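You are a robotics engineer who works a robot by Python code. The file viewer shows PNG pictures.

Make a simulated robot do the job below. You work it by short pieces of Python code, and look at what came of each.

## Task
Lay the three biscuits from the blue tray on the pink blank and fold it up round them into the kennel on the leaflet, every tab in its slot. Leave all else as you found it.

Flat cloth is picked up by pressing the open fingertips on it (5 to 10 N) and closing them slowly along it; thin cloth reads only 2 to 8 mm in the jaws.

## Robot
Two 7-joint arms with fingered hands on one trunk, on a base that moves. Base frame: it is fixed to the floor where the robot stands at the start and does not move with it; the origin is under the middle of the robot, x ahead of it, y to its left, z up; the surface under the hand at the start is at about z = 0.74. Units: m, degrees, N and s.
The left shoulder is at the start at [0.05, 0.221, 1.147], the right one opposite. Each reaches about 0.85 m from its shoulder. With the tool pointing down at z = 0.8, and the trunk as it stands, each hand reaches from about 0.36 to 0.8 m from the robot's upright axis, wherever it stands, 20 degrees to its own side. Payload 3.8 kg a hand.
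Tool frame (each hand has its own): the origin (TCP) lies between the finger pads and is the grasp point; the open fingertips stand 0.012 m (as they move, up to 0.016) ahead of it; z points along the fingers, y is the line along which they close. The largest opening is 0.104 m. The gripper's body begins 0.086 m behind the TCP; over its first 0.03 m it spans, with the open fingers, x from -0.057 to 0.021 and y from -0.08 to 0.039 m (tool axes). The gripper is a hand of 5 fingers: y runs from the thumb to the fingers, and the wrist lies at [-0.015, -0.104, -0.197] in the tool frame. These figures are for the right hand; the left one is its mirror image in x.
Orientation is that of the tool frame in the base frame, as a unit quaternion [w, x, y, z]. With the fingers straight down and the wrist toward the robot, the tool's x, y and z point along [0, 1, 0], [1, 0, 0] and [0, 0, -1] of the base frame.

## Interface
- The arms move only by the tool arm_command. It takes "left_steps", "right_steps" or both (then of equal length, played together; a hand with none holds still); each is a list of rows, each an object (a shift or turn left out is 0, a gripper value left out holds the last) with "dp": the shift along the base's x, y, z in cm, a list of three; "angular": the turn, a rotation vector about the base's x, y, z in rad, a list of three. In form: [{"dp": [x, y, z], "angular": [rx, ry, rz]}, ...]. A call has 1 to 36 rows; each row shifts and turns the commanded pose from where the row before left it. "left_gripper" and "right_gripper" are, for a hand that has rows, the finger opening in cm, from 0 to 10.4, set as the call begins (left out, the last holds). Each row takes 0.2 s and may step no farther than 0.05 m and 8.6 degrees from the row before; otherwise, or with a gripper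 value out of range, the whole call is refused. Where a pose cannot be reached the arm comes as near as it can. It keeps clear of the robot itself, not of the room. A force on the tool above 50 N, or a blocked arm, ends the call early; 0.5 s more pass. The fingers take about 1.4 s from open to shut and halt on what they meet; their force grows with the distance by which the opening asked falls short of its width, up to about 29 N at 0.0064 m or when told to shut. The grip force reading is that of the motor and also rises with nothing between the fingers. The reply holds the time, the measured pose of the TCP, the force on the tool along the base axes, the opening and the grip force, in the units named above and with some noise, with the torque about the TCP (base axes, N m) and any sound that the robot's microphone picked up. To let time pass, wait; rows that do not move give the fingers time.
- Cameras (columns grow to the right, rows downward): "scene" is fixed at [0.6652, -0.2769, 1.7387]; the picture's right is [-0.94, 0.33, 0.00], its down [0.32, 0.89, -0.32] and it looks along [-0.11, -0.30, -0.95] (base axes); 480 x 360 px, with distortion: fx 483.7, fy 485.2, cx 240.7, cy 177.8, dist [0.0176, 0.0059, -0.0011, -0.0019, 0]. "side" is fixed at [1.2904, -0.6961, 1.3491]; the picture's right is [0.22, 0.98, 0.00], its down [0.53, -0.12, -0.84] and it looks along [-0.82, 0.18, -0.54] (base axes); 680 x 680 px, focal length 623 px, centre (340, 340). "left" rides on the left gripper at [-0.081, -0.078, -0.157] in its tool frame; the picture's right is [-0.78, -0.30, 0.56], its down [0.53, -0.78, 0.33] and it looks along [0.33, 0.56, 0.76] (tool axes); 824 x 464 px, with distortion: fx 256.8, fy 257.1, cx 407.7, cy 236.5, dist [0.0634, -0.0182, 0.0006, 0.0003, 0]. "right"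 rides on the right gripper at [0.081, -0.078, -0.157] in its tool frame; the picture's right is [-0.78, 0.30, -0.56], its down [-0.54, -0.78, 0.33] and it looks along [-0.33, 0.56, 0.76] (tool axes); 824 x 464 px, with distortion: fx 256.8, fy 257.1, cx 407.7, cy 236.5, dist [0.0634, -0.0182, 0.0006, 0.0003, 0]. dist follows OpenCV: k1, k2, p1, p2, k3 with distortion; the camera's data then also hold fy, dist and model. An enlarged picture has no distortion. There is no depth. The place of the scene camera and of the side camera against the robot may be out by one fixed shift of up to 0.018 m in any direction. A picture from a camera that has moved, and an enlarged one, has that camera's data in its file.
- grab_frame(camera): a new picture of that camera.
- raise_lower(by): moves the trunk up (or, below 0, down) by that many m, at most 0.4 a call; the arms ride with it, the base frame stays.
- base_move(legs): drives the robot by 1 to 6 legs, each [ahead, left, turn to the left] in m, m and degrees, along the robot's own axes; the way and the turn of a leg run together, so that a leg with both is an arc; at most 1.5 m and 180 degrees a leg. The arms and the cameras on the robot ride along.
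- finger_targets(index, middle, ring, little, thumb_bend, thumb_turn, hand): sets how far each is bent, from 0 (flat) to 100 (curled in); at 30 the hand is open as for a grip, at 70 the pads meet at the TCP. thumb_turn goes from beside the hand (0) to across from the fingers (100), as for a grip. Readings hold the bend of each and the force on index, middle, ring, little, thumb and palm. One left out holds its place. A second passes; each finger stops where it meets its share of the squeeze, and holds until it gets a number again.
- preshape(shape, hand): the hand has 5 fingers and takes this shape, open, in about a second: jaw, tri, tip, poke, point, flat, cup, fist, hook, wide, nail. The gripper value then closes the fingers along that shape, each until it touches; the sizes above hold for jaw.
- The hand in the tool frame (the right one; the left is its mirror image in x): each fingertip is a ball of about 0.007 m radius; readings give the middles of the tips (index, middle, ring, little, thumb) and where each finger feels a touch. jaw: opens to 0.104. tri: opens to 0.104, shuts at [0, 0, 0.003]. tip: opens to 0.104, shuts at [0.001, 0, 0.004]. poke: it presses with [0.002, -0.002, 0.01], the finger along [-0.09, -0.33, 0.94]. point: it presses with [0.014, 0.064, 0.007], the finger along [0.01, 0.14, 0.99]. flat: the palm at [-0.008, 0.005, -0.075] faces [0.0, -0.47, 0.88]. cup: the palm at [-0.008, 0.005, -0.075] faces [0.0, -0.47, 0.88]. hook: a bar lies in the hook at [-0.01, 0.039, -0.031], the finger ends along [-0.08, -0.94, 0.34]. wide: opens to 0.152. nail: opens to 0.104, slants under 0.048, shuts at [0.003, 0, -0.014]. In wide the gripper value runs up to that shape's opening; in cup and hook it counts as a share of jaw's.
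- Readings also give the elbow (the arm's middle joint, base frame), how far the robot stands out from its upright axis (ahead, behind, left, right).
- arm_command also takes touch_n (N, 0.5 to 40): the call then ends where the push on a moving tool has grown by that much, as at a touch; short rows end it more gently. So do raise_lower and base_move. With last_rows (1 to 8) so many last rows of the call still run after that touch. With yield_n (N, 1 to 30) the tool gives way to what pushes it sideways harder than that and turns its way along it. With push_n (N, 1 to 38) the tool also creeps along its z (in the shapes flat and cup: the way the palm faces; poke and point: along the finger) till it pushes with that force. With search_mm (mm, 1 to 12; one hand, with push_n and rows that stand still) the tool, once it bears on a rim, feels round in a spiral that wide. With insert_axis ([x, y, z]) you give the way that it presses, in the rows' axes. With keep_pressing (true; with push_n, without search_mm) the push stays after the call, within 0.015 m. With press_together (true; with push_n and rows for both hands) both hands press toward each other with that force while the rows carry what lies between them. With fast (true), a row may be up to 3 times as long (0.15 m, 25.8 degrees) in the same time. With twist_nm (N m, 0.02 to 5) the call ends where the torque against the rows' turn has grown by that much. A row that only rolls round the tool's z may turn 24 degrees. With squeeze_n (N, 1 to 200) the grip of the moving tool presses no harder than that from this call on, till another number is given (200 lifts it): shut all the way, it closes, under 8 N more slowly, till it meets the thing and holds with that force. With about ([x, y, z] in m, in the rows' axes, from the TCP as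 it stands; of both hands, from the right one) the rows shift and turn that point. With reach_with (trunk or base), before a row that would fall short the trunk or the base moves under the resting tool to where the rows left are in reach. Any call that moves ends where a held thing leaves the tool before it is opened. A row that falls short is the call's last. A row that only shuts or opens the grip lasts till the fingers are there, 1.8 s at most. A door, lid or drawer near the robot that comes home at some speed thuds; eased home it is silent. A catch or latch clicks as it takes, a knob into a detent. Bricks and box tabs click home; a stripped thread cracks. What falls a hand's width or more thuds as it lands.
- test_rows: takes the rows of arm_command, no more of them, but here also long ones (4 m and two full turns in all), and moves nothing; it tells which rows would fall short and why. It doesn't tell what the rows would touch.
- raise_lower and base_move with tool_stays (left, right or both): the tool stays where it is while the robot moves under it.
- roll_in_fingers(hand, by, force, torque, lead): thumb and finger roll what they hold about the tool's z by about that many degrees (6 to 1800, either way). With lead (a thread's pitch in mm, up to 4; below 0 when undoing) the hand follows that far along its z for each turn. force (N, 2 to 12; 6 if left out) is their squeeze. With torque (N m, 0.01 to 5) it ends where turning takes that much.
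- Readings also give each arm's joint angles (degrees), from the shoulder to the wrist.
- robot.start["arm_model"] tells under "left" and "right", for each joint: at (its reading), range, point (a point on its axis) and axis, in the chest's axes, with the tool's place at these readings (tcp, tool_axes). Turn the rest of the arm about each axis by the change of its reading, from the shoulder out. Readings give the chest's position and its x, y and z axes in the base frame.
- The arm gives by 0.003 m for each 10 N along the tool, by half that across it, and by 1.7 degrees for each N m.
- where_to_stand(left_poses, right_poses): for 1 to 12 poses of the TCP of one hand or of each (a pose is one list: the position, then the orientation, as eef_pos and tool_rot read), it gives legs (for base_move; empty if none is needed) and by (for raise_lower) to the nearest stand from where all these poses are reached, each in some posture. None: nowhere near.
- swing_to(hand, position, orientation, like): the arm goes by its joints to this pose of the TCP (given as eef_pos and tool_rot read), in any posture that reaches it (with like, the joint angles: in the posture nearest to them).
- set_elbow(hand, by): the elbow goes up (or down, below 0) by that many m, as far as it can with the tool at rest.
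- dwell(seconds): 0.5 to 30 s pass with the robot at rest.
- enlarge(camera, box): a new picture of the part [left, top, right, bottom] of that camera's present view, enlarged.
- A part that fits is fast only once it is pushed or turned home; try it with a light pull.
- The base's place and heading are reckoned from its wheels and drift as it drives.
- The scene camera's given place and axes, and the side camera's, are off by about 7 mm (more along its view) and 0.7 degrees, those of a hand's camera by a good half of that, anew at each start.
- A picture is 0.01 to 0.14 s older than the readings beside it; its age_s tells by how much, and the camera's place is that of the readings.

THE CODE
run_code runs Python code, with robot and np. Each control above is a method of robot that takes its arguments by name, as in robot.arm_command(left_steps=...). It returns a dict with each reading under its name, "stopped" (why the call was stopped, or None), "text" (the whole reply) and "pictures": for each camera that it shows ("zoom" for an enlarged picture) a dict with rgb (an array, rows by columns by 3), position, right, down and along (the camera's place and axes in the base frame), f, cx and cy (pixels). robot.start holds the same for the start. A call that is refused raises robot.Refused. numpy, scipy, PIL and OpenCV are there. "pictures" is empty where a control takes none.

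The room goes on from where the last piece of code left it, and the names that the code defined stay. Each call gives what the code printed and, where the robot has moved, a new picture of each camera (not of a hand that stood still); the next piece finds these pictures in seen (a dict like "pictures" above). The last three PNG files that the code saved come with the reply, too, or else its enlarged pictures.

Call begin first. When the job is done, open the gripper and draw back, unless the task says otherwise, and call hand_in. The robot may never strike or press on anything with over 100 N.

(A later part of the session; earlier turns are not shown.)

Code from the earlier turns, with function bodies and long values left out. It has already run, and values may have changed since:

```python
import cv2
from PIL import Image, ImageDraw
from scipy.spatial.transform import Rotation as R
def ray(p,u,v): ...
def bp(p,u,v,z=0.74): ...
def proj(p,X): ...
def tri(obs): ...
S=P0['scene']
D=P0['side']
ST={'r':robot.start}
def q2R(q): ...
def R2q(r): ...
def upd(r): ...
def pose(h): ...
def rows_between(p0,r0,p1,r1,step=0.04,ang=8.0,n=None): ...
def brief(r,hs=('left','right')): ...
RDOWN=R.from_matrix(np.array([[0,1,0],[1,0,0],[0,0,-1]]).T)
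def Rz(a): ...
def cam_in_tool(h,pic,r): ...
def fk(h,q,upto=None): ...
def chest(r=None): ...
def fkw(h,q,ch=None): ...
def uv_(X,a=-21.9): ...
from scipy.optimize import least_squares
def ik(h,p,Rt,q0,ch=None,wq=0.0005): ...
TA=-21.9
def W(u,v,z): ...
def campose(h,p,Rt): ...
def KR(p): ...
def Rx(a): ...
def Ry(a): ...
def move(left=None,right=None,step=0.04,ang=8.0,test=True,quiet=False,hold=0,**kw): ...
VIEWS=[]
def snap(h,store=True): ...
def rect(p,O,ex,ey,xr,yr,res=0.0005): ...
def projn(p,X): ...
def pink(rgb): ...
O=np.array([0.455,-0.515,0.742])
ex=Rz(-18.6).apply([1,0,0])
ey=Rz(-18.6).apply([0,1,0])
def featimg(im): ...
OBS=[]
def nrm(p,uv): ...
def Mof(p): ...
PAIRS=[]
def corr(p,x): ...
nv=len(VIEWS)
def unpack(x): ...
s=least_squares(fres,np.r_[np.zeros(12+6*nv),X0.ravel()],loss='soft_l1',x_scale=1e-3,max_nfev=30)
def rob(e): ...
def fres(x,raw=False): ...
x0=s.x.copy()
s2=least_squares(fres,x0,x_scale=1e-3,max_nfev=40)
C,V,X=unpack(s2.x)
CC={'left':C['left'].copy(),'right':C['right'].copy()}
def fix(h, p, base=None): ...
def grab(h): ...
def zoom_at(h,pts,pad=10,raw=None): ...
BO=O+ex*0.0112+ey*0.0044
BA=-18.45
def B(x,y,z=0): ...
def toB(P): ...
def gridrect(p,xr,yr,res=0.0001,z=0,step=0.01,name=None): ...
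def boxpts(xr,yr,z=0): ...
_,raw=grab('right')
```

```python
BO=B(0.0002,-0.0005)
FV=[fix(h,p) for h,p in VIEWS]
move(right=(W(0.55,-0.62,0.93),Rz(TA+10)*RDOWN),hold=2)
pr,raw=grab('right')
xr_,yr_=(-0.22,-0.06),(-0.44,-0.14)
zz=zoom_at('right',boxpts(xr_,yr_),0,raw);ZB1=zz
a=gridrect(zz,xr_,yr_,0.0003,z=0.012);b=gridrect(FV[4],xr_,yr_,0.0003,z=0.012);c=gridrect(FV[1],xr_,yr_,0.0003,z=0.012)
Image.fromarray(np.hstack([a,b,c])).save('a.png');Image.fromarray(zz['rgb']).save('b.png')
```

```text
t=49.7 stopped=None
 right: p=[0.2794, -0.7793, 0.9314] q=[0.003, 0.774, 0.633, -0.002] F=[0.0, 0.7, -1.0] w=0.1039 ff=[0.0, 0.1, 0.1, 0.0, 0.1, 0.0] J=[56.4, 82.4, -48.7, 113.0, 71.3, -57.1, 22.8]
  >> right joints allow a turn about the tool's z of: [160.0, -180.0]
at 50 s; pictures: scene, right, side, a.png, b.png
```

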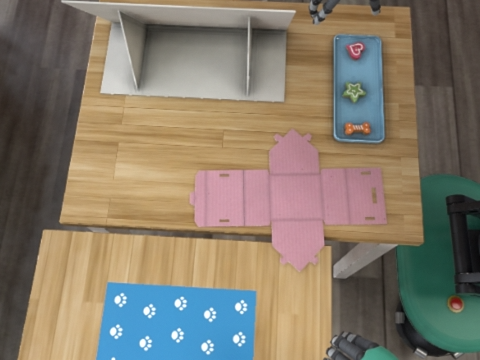

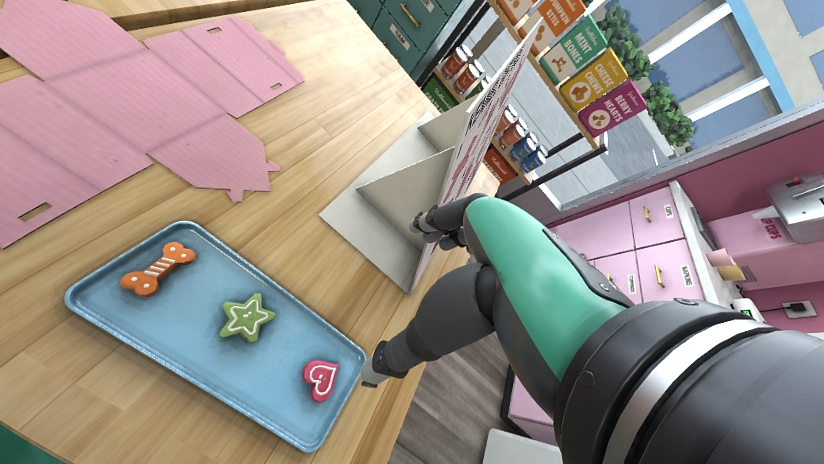

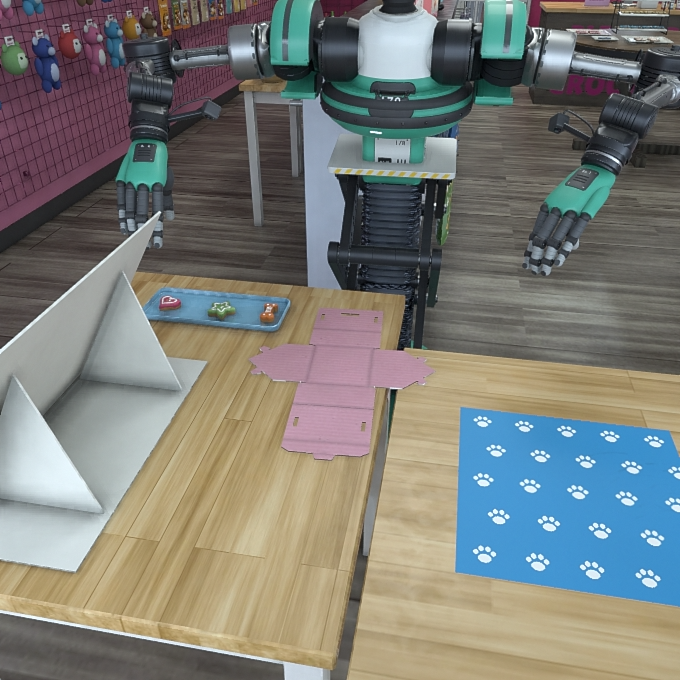

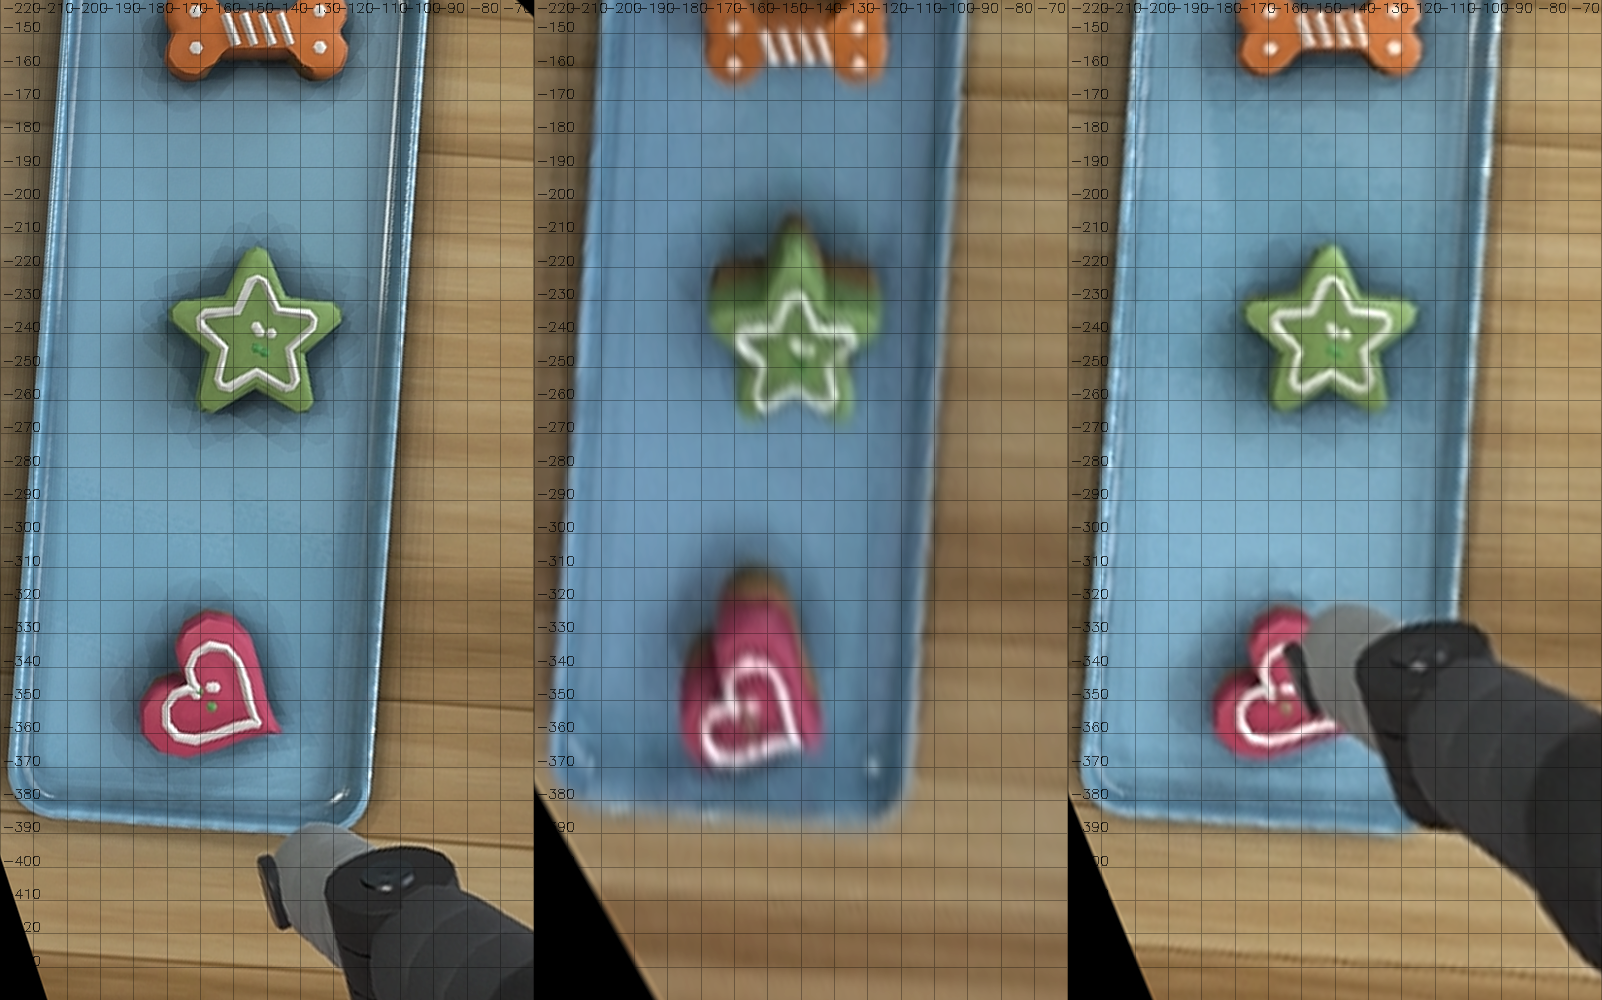

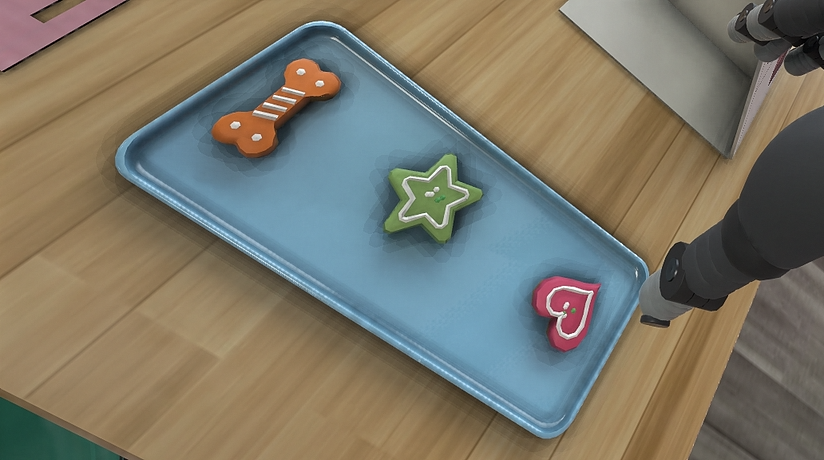

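```python
def RB(yaw=0,pitch=0,roll=0):
    # tool down, y toward 'yaw' in the blank frame; pitch>0 swings the fingers forward (toward +y of the tool)
    return Rz(BA+yaw)*Ry(-pitch)*Rx(roll)*RDOWN
print(tri([(ZB1,*projn(ZB1,B(-0.1525,-0.2385,0.012))[0]),(FV[4],*projn(FV[4],B(-0.1515,-0.2435,0.012))[0])]))
move(right=(B(-0.08,-0.15,0.16),RB(20)))
move(right=(B(-0.03,-0.05,0.12),RB(78)))
def fixzoom(cam,pts,pad=10,base=None):
    base=base or FIXED[cam]
    uv=projn(base,pts);H,Wd=base['rgb'].shape[:2]
    box=[int(max(0,uv[:,0].min()-pad)),int(max(0,uv[:,1].min()-pad)),int(min(Wd,uv[:,0].max()+pad)),int(min(H,uv[:,1].max()+pad))]
    return robot.enlarge(camera=cam,box=box)['pictures']['zoom']
FIXED={'side':D,'scene':S}
def still(h,n=3,**kw):
    return upd(robot.arm_command(**{h+'_steps':[{'dp':[0,0,0]}]*n},**kw))
ims=[]
for sh,g in [('tip',3.0),('nail',4.0),('nail',0.0),('poke',None),('point',None),('flat',None)]:
    r=upd(robot.preshape(shape=sh,hand='right'))
    if g is not None: r=still('right',8,right_gripper=g,squeeze_n=5)
    print(sh,g,r['right_bend'],r['right_fingertips'],r['right_grip_width'])
    p,_=pose('right');zz=fixzoom('side',[p+[0,0,0.05]],70);ims.append(cv2.resize(zz['rgb'],(560,560)))
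Image.fromarray(np.vstack([np.hstack(ims[:3]),np.hstack(ims[3:])])).save('a.png')
```

```text
(array([ 0.2472, -0.6932,  0.7573]), [np.float64(0.0005683546153072308), np.float64(0.0005683546153073611)])
t=51.3 stopped=None
 right: p=[0.3411, -0.6343, 0.9011] q=[-0.004, 0.699, 0.715, 0.0] F=[0.2, -1.0, -0.1] w=0.1039 ff=[0.0, 0.0, 0.1, 0.0, 0.1, 0.0] J=[61.1, 61.1, -56.0, 115.5, 58.5, -64.6, 28.7]
  >> right joints allow a turn about the tool's z of: [140.0, -190.0]
t=53.7 stopped=None
 right: p=[0.4244, -0.5514, 0.8609] q=[-0.001, 0.262, 0.965, 0.002] F=[-0.6, 0.5, 1.0] w=0.1039 ff=[0.0, 0.0, 0.1, 0.0, 0.0, 0.0] J=[69.0, 32.8, -59.9, 77.1, 90.1, -70.3, -47.5]
  >> right joints allow a turn about the tool's z of: [210.0, -60.0]
tip 3.0 [58.0, 93.0, 95.0, 96.0, 59.0, 100.0] [[0.0004, 0.0221, 0.004], [-0.0095, -0.0035, -0.0471], [-0.025, -0.0073, -0.0552], [-0.0362, -0.0078, -0.0618], [0.0002, -0.023, 0.003]] 0.0312
nail 4.0 [65.0, 93.0, 95.0, 96.0, 42.0, 100.0] [[0.0007, 0.0266, -0.0137], [-0.0095, -0.0035, -0.0471], [-0.025, -0.0073, -0.0552], [-0.036, -0.0078, -0.0608], [0.0011, -0.0275, -0.0151]] 0.0402
nail 0.0 [76.0, 93.0, 96.0, 97.0, 46.0, 100.0] [[0.0054, 0.0051, -0.0151], [-0.0088, -0.0045, -0.0471], [-0.0244, -0.007, -0.056], [-0.0366, -0.0086, -0.0636], [0.0018, -0.0265, -0.0147]] 0.0174
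poke None [70.0, 90.0, 92.0, 94.0, 100.0, 93.0] [[0.0015, 0.0028, 0.004], [-0.0076, -0.0048, -0.0429], [-0.0254, -0.0073, -0.0491], [-0.038, -0.0091, -0.0577], [0.0119, -0.0002, -0.0375]] 0.0
point None [28.0, 97.0, 96.0, 97.0, 98.0, 64.0] [[0.0139, 0.0639, 0.0002], [-0.0099, -0.0081, -0.0519], [-0.0248, -0.0106, -0.0553], [-0.0376, -0.0092, -0.0629], [0.0186, 0.0322, -0.0257]] 0.0
flat None [3.0, 6.0, 8.0, 13.0, 34.0, 27.0] [[0.0118, 0.0935, -0.0213], [-0.011, 0.0978, -0.0124], [-0.0334, 0.0896, -0.0165], [-0.0564, 0.0682, -0.0279], [0.0408, 0.0564, -0.0469]] 0.0961
at 74 s; pictures: scene, right, side, a.png
```

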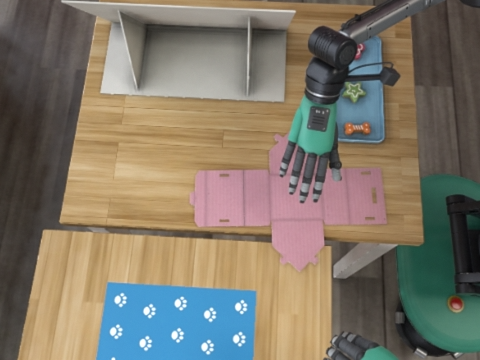

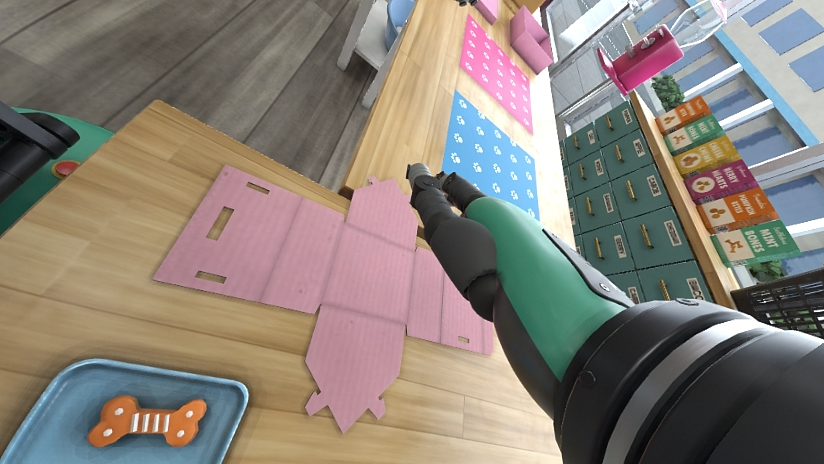

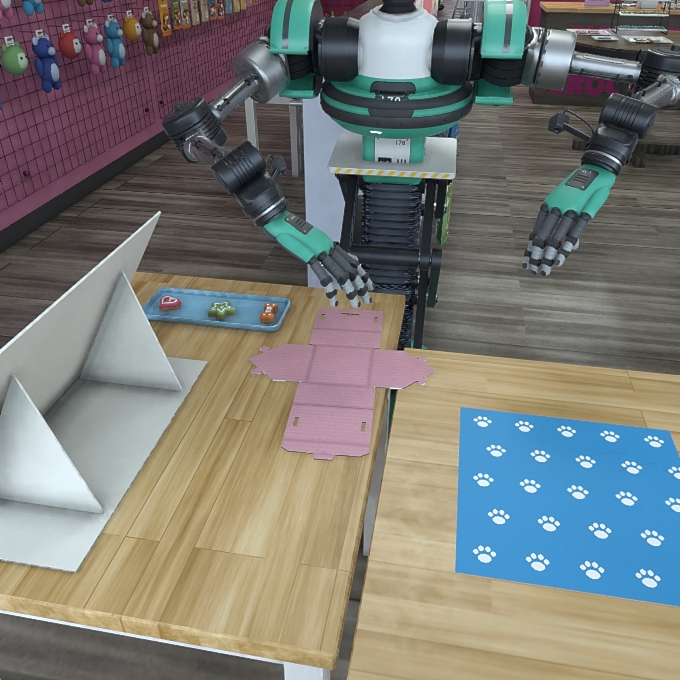

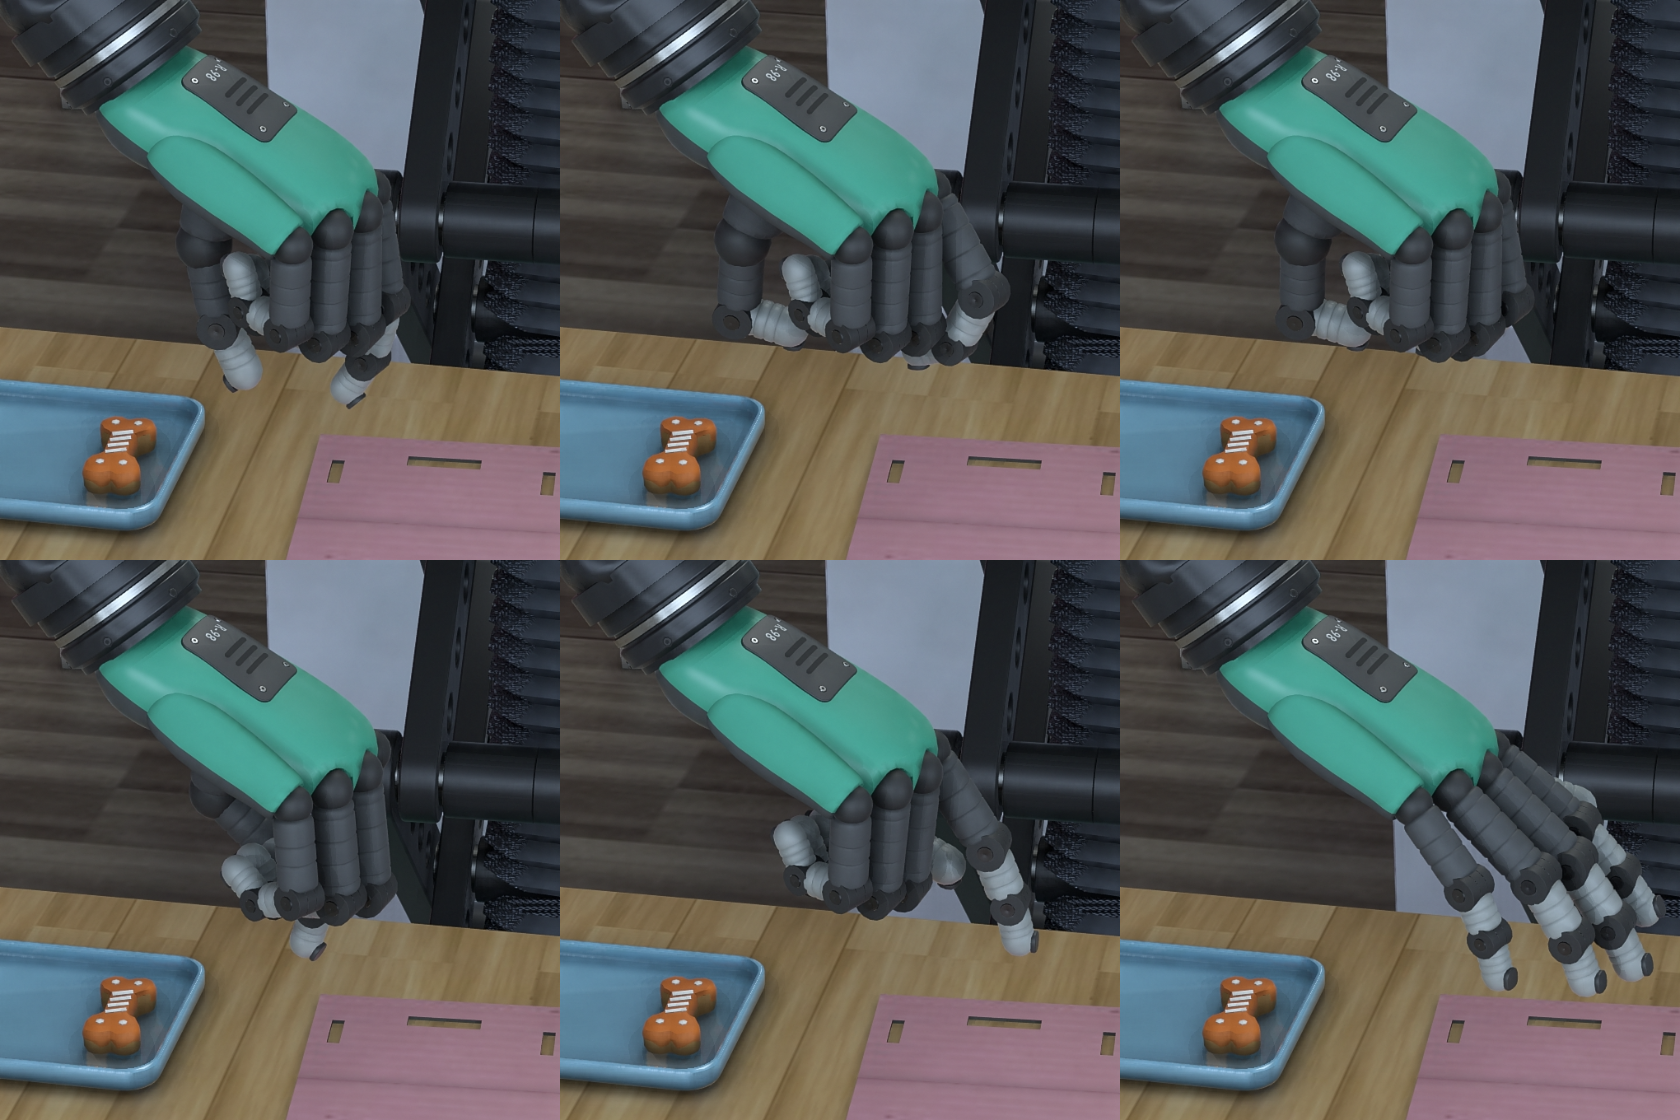

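```python
r=upd(robot.preshape(shape='tip',hand='right'))
r=still('right',2,right_gripper=4.8,squeeze_n=200)
move(right=(B(-0.12,-0.2,0.10),RB(0)))
r=move(right=(B(-0.1525,-0.2445,0.04),RB(0)),hold=2)
print(r['right_fingertips'])
def tips(h,r=None):
    r=r or ST['r'];return np.array(r[h+'_eef_pos'])+q2R(r[h+'_tool_rot']).apply(np.array(r[h+'_fingertips']))
print(toB(tips('right'))*1000)
pr,raw=grab('right')
zz=zoom_at('right',boxpts((-0.21,-0.09),(-0.3,-0.19),0.015),0,raw)
gridrect(zz,(-0.21,-0.09),(-0.3,-0.19),0.0002,z=0.015,name='a.png');
```

```text
t=79.3 stopped=None
 right: p=[0.2899, -0.6671, 0.8431] q=[0.002, 0.813, 0.583, -0.002] F=[-0.1, 1.1, -0.2] w=0.0477 ff=[0.0, 0.0, 0.0, 0.0, 0.0, 0.0] J=[49.2, 69.3, -56.3, 123.4, 40.3, -64.2, 54.6]
  >> right joints allow a turn about the tool's z of: [120.0, -210.0]
t=80.4 stopped=None
 right: p=[0.2455, -0.6995, 0.7815] q=[-0.001, 0.811, 0.585, 0.001] F=[0.0, 0.5, -0.4] w=0.0477 ff=[0.1, 0.0, 0.1, 0.0, 0.0, 0.0] J=[39.6, 78.0, -59.0, 122.4, 34.1, -49.2, 58.1]
  >> right joints allow a turn about the tool's z of: [130.0, -210.0]
[[0.0003, 0.0313, 0.0041], [-0.0084, -0.0037, -0.0473], [-0.0253, -0.0069, -0.0546], [-0.0368, -0.0079, -0.0624], [0.0006, -0.0324, 0.0029]]
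[[-120.4554 -244.8461   35.3867]
 [-155.4232 -253.7251   86.778 ]
 [-158.6027 -270.6487   94.0323]
 [-159.5875 -282.1714  101.8006]
 [-184.1551 -244.6142   36.6163]]
at 80 s; pictures: scene, right, side, a.png
```

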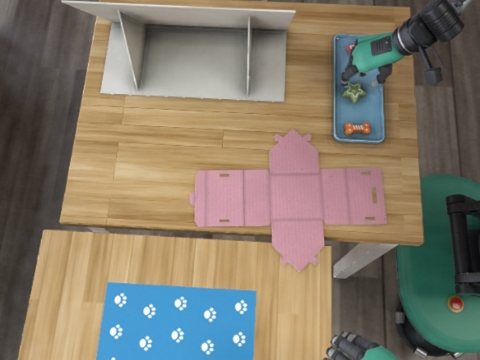

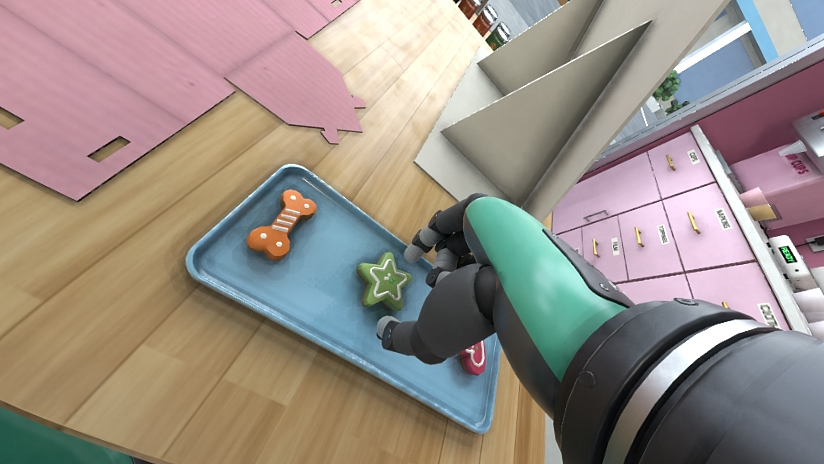

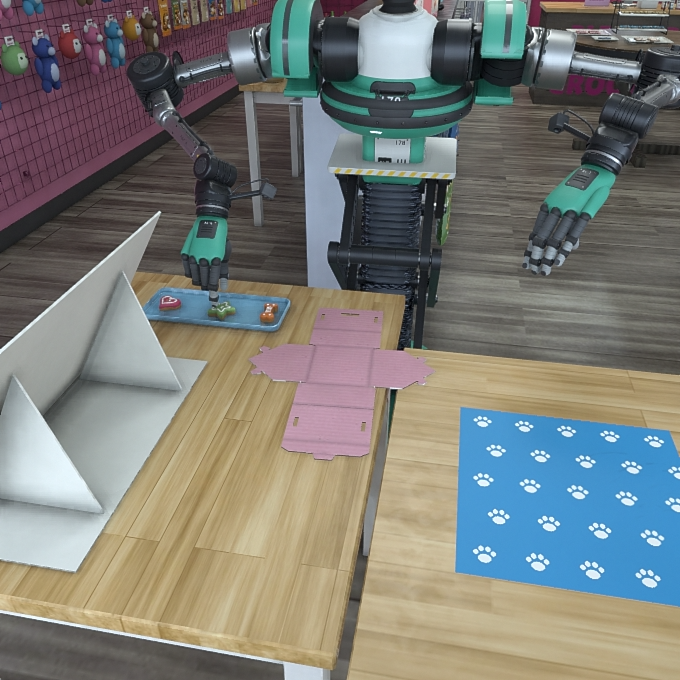

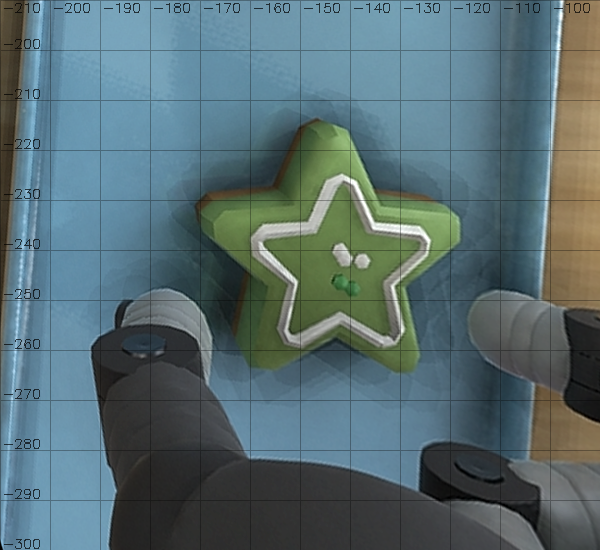

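```python
r=still('right',2,right_gripper=4.2)
r=move(right=(B(-0.153,-0.2455,0.0145),RB(0)),step=0.005,touch_n=3,hold=1)
r=still('right',6,right_gripper=0,squeeze_n=4);brief(r,('right',));print(r['right_fingertips'],r['right_grasp_force'])
```

```text
t=83.0 stopped=stopped in row 5 (right hand): the force on the tool changed by as much as was asked; the commanded pose now lies on the row's line, as far along as the tool got
 right: p=[0.2462, -0.6978, 0.7705] q=[0.0, 0.811, 0.585, 0.001] F=[0.3, 0.2, 2.3] w=0.041 ff=[1.2, 0.0, 0.0, 0.0, 0.1, 0.0] J=[38.5, 76.9, -59.4, 121.1, 32.2, -48.3, 58.7]
  >> right joints allow a turn about the tool's z of: [130.0, -210.0] | stopped in row 5 (right hand): the force on the tool changed by as much as was asked; the commanded pose now lies on the row's line, as far along as the tool got
t=85.8 stopped=None
 right: p=[0.2457, -0.6987, 0.7697] q=[-0.001, 0.811, 0.585, 0.001] F=[-0.5, 0.0, 0.4] w=0.0 ff=[0.0, 0.0, 0.0, 0.0, 0.1, 0.1] J=[38.5, 77.0, -59.4, 121.2, 32.4, -48.4, 58.7]
  >> right joints allow a turn about the tool's z of: [130.0, -210.0]
[[0.0019, 0.004, 0.0039], [-0.0085, -0.0035, -0.0545], [-0.0244, -0.0063, -0.0625], [-0.0371, -0.0069, -0.0681], [0.0001, -0.0077, 0.0028]] 3.9
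at 86 s; pictures: scene, right, side
```

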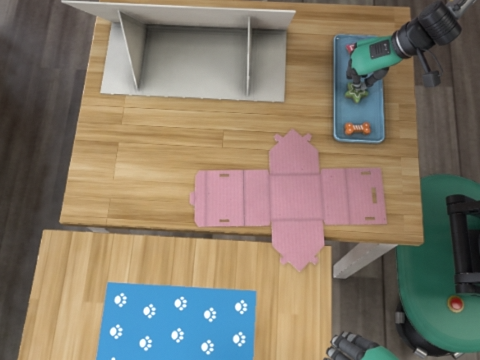

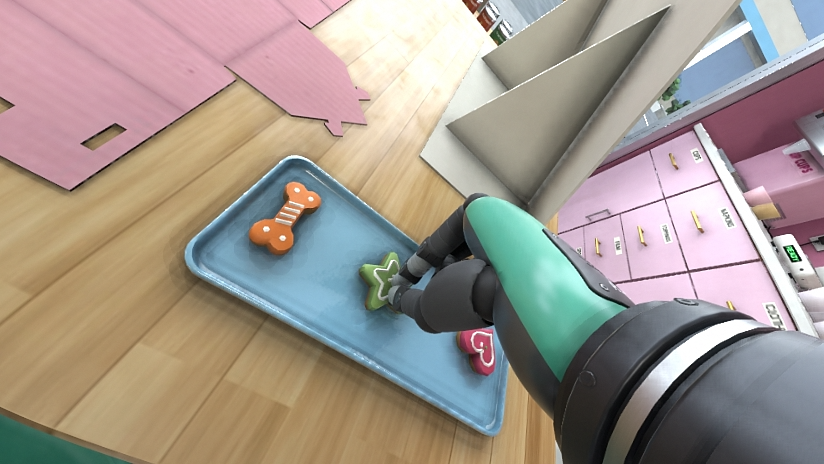

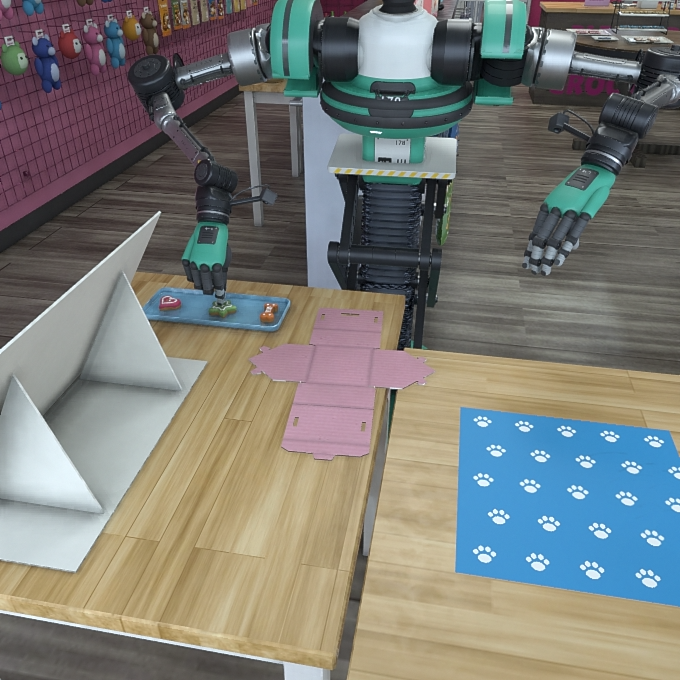

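```python
r=move(right=(B(-0.153,-0.2455,0.06),RB(0)),step=0.01)
r=still('right',4,right_gripper=5.2,squeeze_n=200)
r=move(right=(B(-0.14,-0.27,0.06),RB(0)),hold=2)
pr,raw=grab('right')
xr_,yr_=(-0.22,-0.09),(-0.3,-0.19)
zz=zoom_at('right',boxpts(xr_,yr_,0.015),0,raw);ZA=zz
a=gridrect(zz,xr_,yr_,0.0002,z=0.016)
r=move(right=(B(-0.14,-0.15,0.08),RB(-40)),hold=2)
pr,raw=grab('right')
zz=zoom_at('right',boxpts(xr_,yr_,0.015),0,raw);ZB=zz
b=gridrect(zz,xr_,yr_,0.0002,z=0.016)
Image.fromarray(np.hstack([a,b])).save('a.png')
zs=fixzoom('side',[B(-0.153,-0.24,0.01)],45);Image.fromarray(zs['rgb']).save('b.png')
```

```text
t=87.0 stopped=None
 right: p=[0.2422, -0.6986, 0.801] q=[-0.001, 0.811, 0.585, 0.0] F=[0.0, 0.4, -0.1] w=0.0 ff=[0.0, 0.1, 0.0, 0.0, 0.0, 0.0] J=[40.4, 80.3, -57.3, 125.0, 37.3, -50.7, 57.1]
  >> right joints allow a turn about the tool's z of: [120.0, -210.0]
t=89.8 stopped=None
 right: p=[0.2474, -0.7272, 0.8044] q=[0.001, 0.811, 0.585, -0.005] F=[-0.5, 0.5, -0.7] w=0.0522 ff=[0.0, 0.0, 0.0, 0.0, 0.1, 0.0] J=[41.4, 80.8, -56.5, 120.8, 41.6, -48.3, 52.0]
  >> right joints allow a turn about the tool's z of: [130.0, -200.0]
t=91.7 stopped=None
 right: p=[0.2901, -0.6132, 0.8208] q=[0.004, 0.963, 0.271, 0.002] F=[0.4, -0.1, 1.0] w=0.0522 ff=[0.0, 0.1, 0.0, 0.0, 0.1, 0.0] J=[47.1, 46.4, -59.1, 121.9, 19.0, -103.3, 93.6]
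  >> right joints allow a turn about the tool's z of: [70.0, -260.0]
at 92 s; pictures: scene, right, side, a.png, b.png
```

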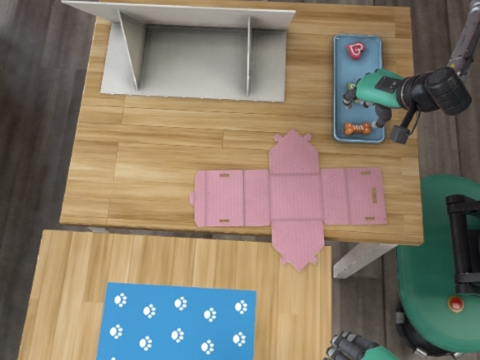

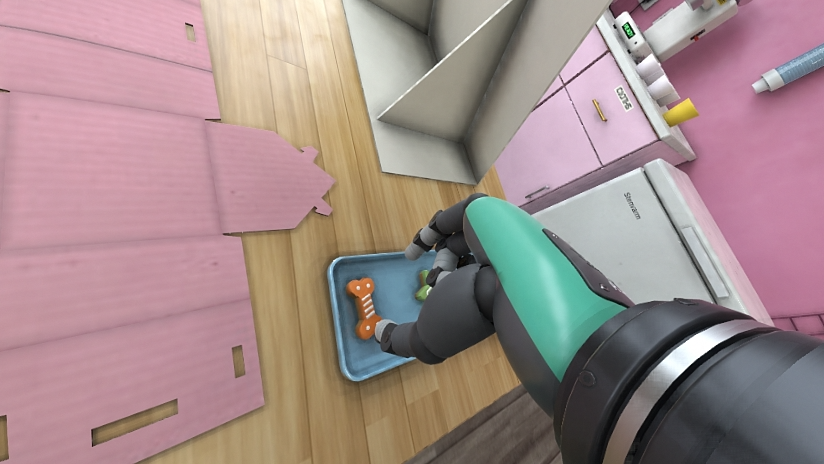

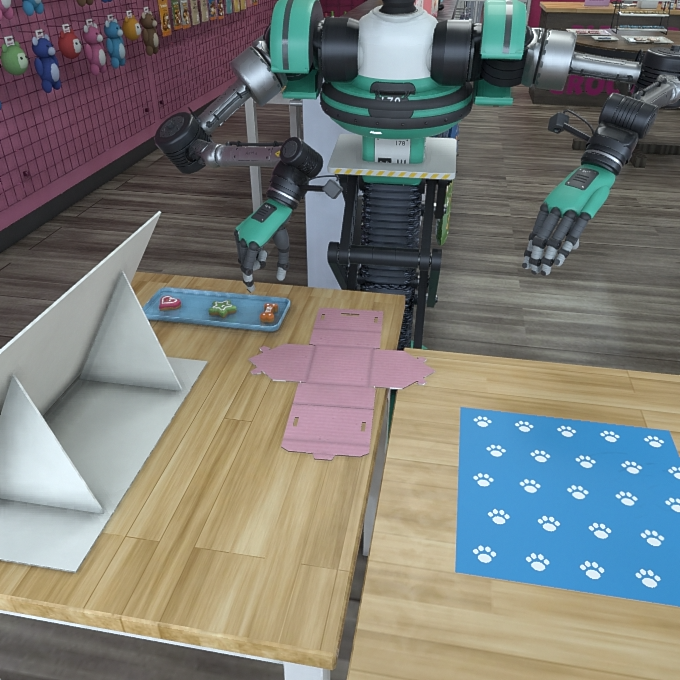

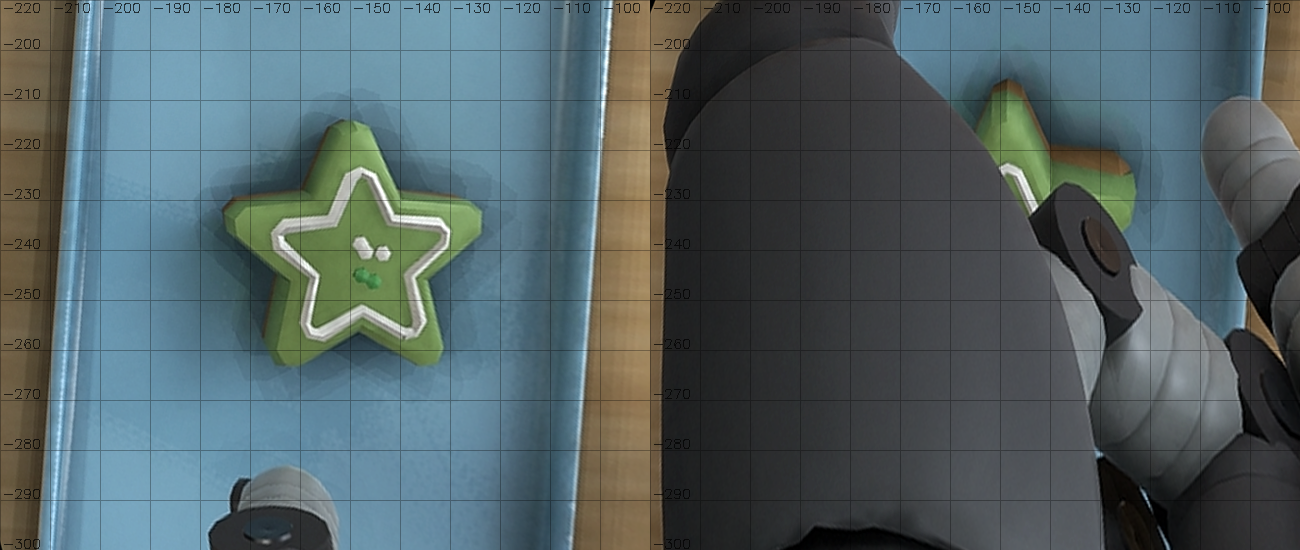

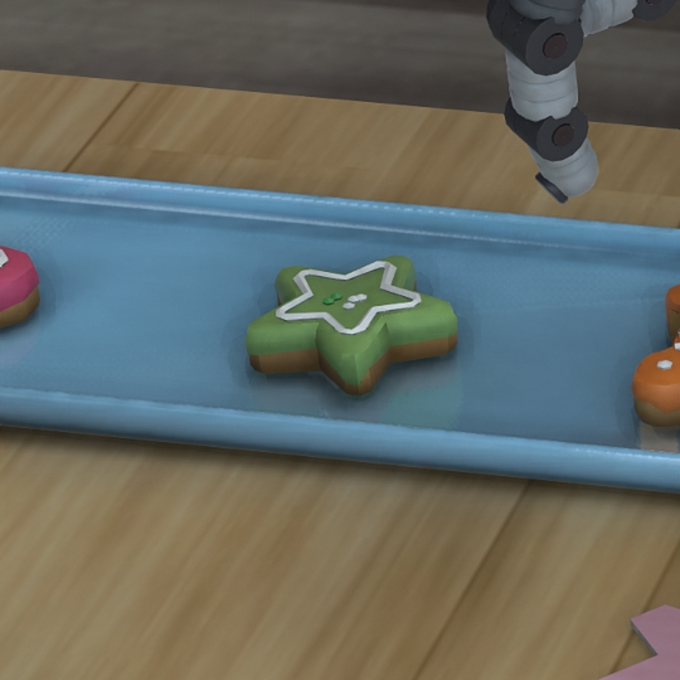

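```python
r=still('right',2,right_gripper=5.6)
r=move(right=(B(-0.159,-0.243,0.045),RB(0)),hold=1)
r=move(right=(B(-0.159,-0.243,0.0165),RB(0)),step=0.005,touch_n=3,hold=1)
if r['stopped'] is None:
    r=still('right',6,right_gripper=0,squeeze_n=4);brief(r,('right',));print(r['right_fingertips'],r['right_grasp_force'])
```

```text
t=93.9 stopped=None
 right: p=[0.2386, -0.6948, 0.7869] q=[-0.003, 0.81, 0.586, 0.0] F=[0.0, -0.7, -0.9] w=0.0558 ff=[0.0, 0.0, 0.0, 0.0, 0.0, 0.0] J=[38.1, 79.6, -57.1, 124.5, 34.8, -49.6, 58.0]
  >> right joints allow a turn about the tool's z of: [120.0, -210.0]
t=95.7 stopped=stopped in row 7 (right hand): the force on the tool changed by as much as was asked; the commanded pose now lies on the row's line, as far along as the tool got
 right: p=[0.2388, -0.6958, 0.766] q=[-0.003, 0.811, 0.586, 0.0] F=[-0.5, 0.1, 0.1] w=0.0558 ff=[0.0, 0.0, 0.0, 0.0, 0.0, 0.0] J=[36.2, 77.6, -58.0, 122.1, 31.5, -48.0, 59.2]
  >> right joints allow a turn about the tool's z of: [130.0, -210.0] | stopped in row 7 (right hand): the force on the tool changed by as much as was asked; the commanded pose now lies on the row's line, as far along as the tool got
at 96 s; pictures: scene, right, side
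```

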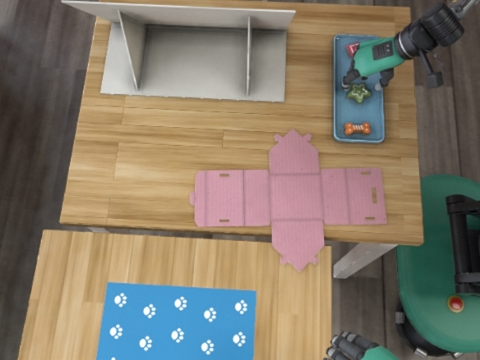

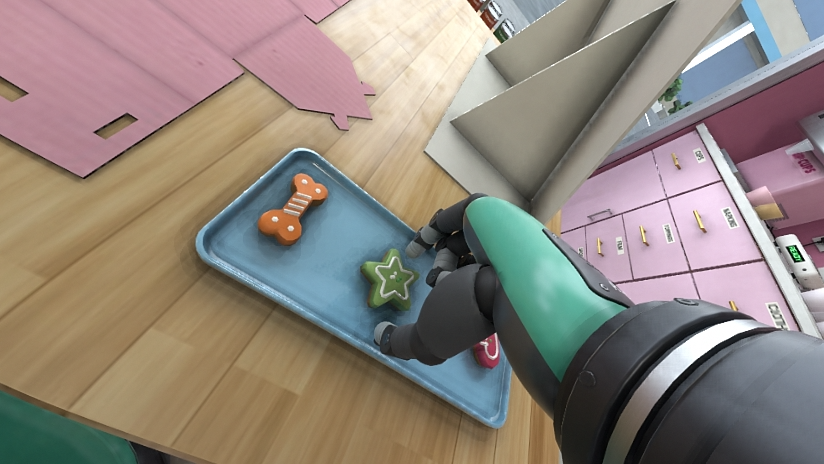

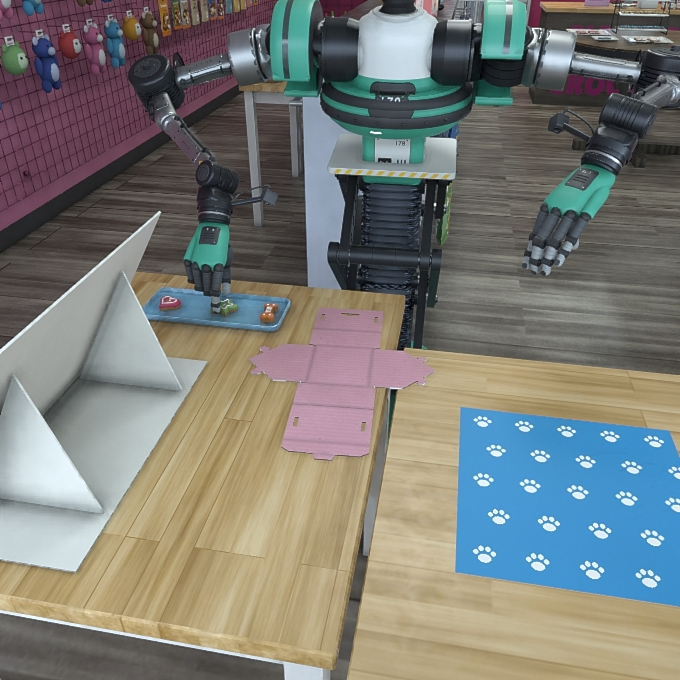

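```python
pr,raw=grab('right')
zz=zoom_at('right',boxpts(xr_,yr_,0.015),0,raw)
a=gridrect(zz,xr_,yr_,0.0002,z=0.016,name='a.png')
print(toB(tips('right'))*1000)
zs=fixzoom('side',[B(-0.153,-0.24,0.02)],45);Image.fromarray(zs['rgb']).save('b.png')
```

```text
[[-123.801  -243.9906   19.4265]
 [-162.6276 -253.5724   70.5829]
 [-165.3479 -268.908    78.6427]
 [-166.8803 -280.7384   86.1089]
 [-194.8918 -244.2843   21.3717]]
at 96 s; pictures: a.png, b.png
```

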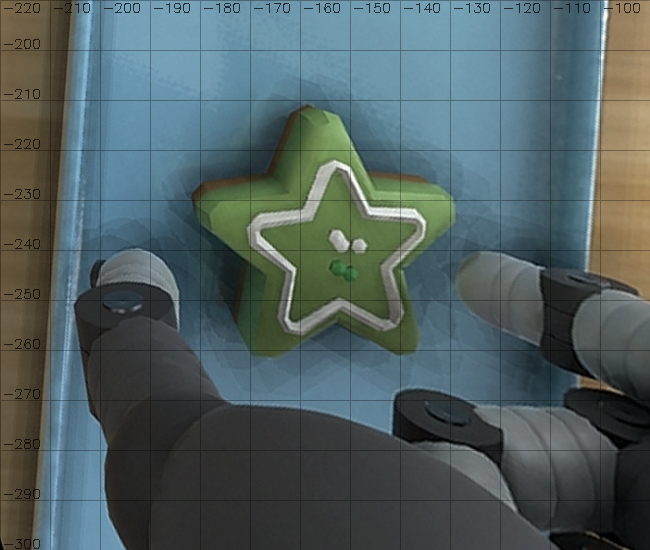

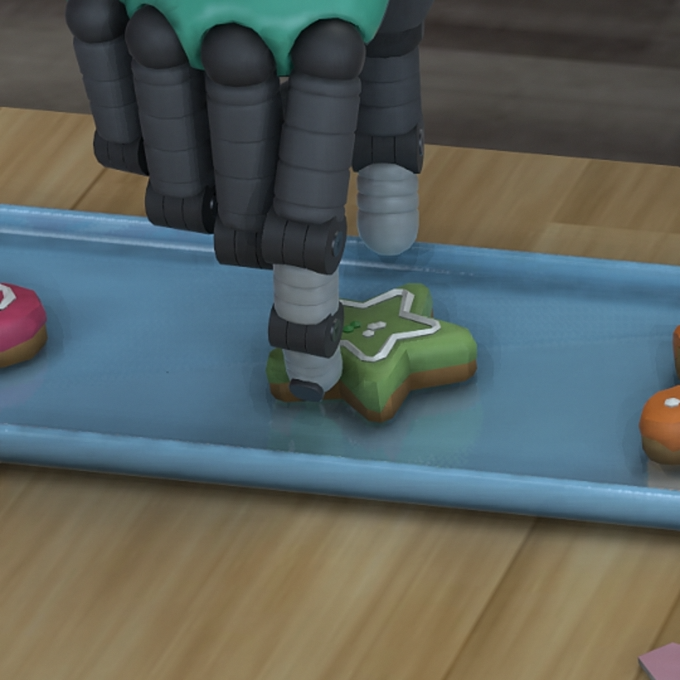

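```python
r=move(right=(B(-0.159,-0.243,0.055),RB(0)),step=0.01)
r=still('right',2,right_gripper=7.0)
r=move(right=(B(-0.163,-0.239,0.05),RB(72)),hold=2)
r=move(right=(B(-0.163,-0.239,0.03),RB(72)),step=0.005,touch_n=3,hold=1)
r=move(right=(B(-0.163,-0.239,0.0165),RB(72)),step=0.003,touch_n=3,hold=1)
print(toB(tips('right'))*1000)
pr,raw=grab('right')
zz=zoom_at('right',boxpts(xr_,yr_,0.015),0,raw)
a=gridrect(zz,xr_,yr_,0.0002,z=0.016,name='a.png')
zs=fixzoom('side',[B(-0.153,-0.24,0.02)],45);Image.fromarray(zs['rgb']).save('b.png')
```

```text
t=96.9 stopped=None
 right: p=[0.2386, -0.6964, 0.7967] q=[0.002, 0.81, 0.586, 0.001] F=[0.1, 0.2, -0.4] w=0.0558 ff=[0.0, 0.1, 0.0, 0.0, 0.0, 0.1] J=[38.0, 80.5, -56.0, 125.7, 35.4, -50.1, 58.2]
  >> right joints allow a turn about the tool's z of: [120.0, -210.0]
t=99.9 stopped=None
 right: p=[0.2374, -0.6892, 0.7927] q=[0.003, 0.312, 0.95, -0.001] F=[0.1, 0.8, 0.0] w=0.0706 ff=[0.1, 0.0, 0.0, 0.1, 0.0, 0.0] J=[44.3, 73.2, -53.7, 102.1, 105.9, -55.5, -62.3]
  >> right joints allow a turn about the tool's z of: [190.0, -140.0]
t=101.5 stopped=None
 right: p=[0.2356, -0.69, 0.7722] q=[-0.002, 0.314, 0.95, -0.001] F=[0.0, 0.1, 0.9] w=0.0706 ff=[0.1, 0.0, 0.0, 0.0, 0.1, 0.1] J=[43.0, 71.3, -54.4, 99.6, 105.2, -54.7, -64.0]
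  >> right joints allow a turn about the tool's z of: [190.0, -140.0]
t=103.6 stopped=None
 right: p=[0.2385, -0.6892, 0.7601] q=[-0.002, 0.314, 0.95, -0.001] F=[-0.6, -0.7, 0.2] w=0.0706 ff=[0.0, 0.1, 0.1, 0.1, 0.0, 0.0] J=[42.3, 70.0, -54.8, 98.3, 104.6, -53.9, -64.7]
  >> right joints allow a turn about the tool's z of: [200.0, -140.0]
[[-148.5942 -198.3587   14.5689]
 [-153.464  -243.949    64.6805]
 [-139.7626 -251.3547   72.7407]
 [-129.0165 -256.5321   80.2083]
 [-174.894  -277.3979   15.0328]]
at 104 s; pictures: scene, right, side, a.png, b.png
```

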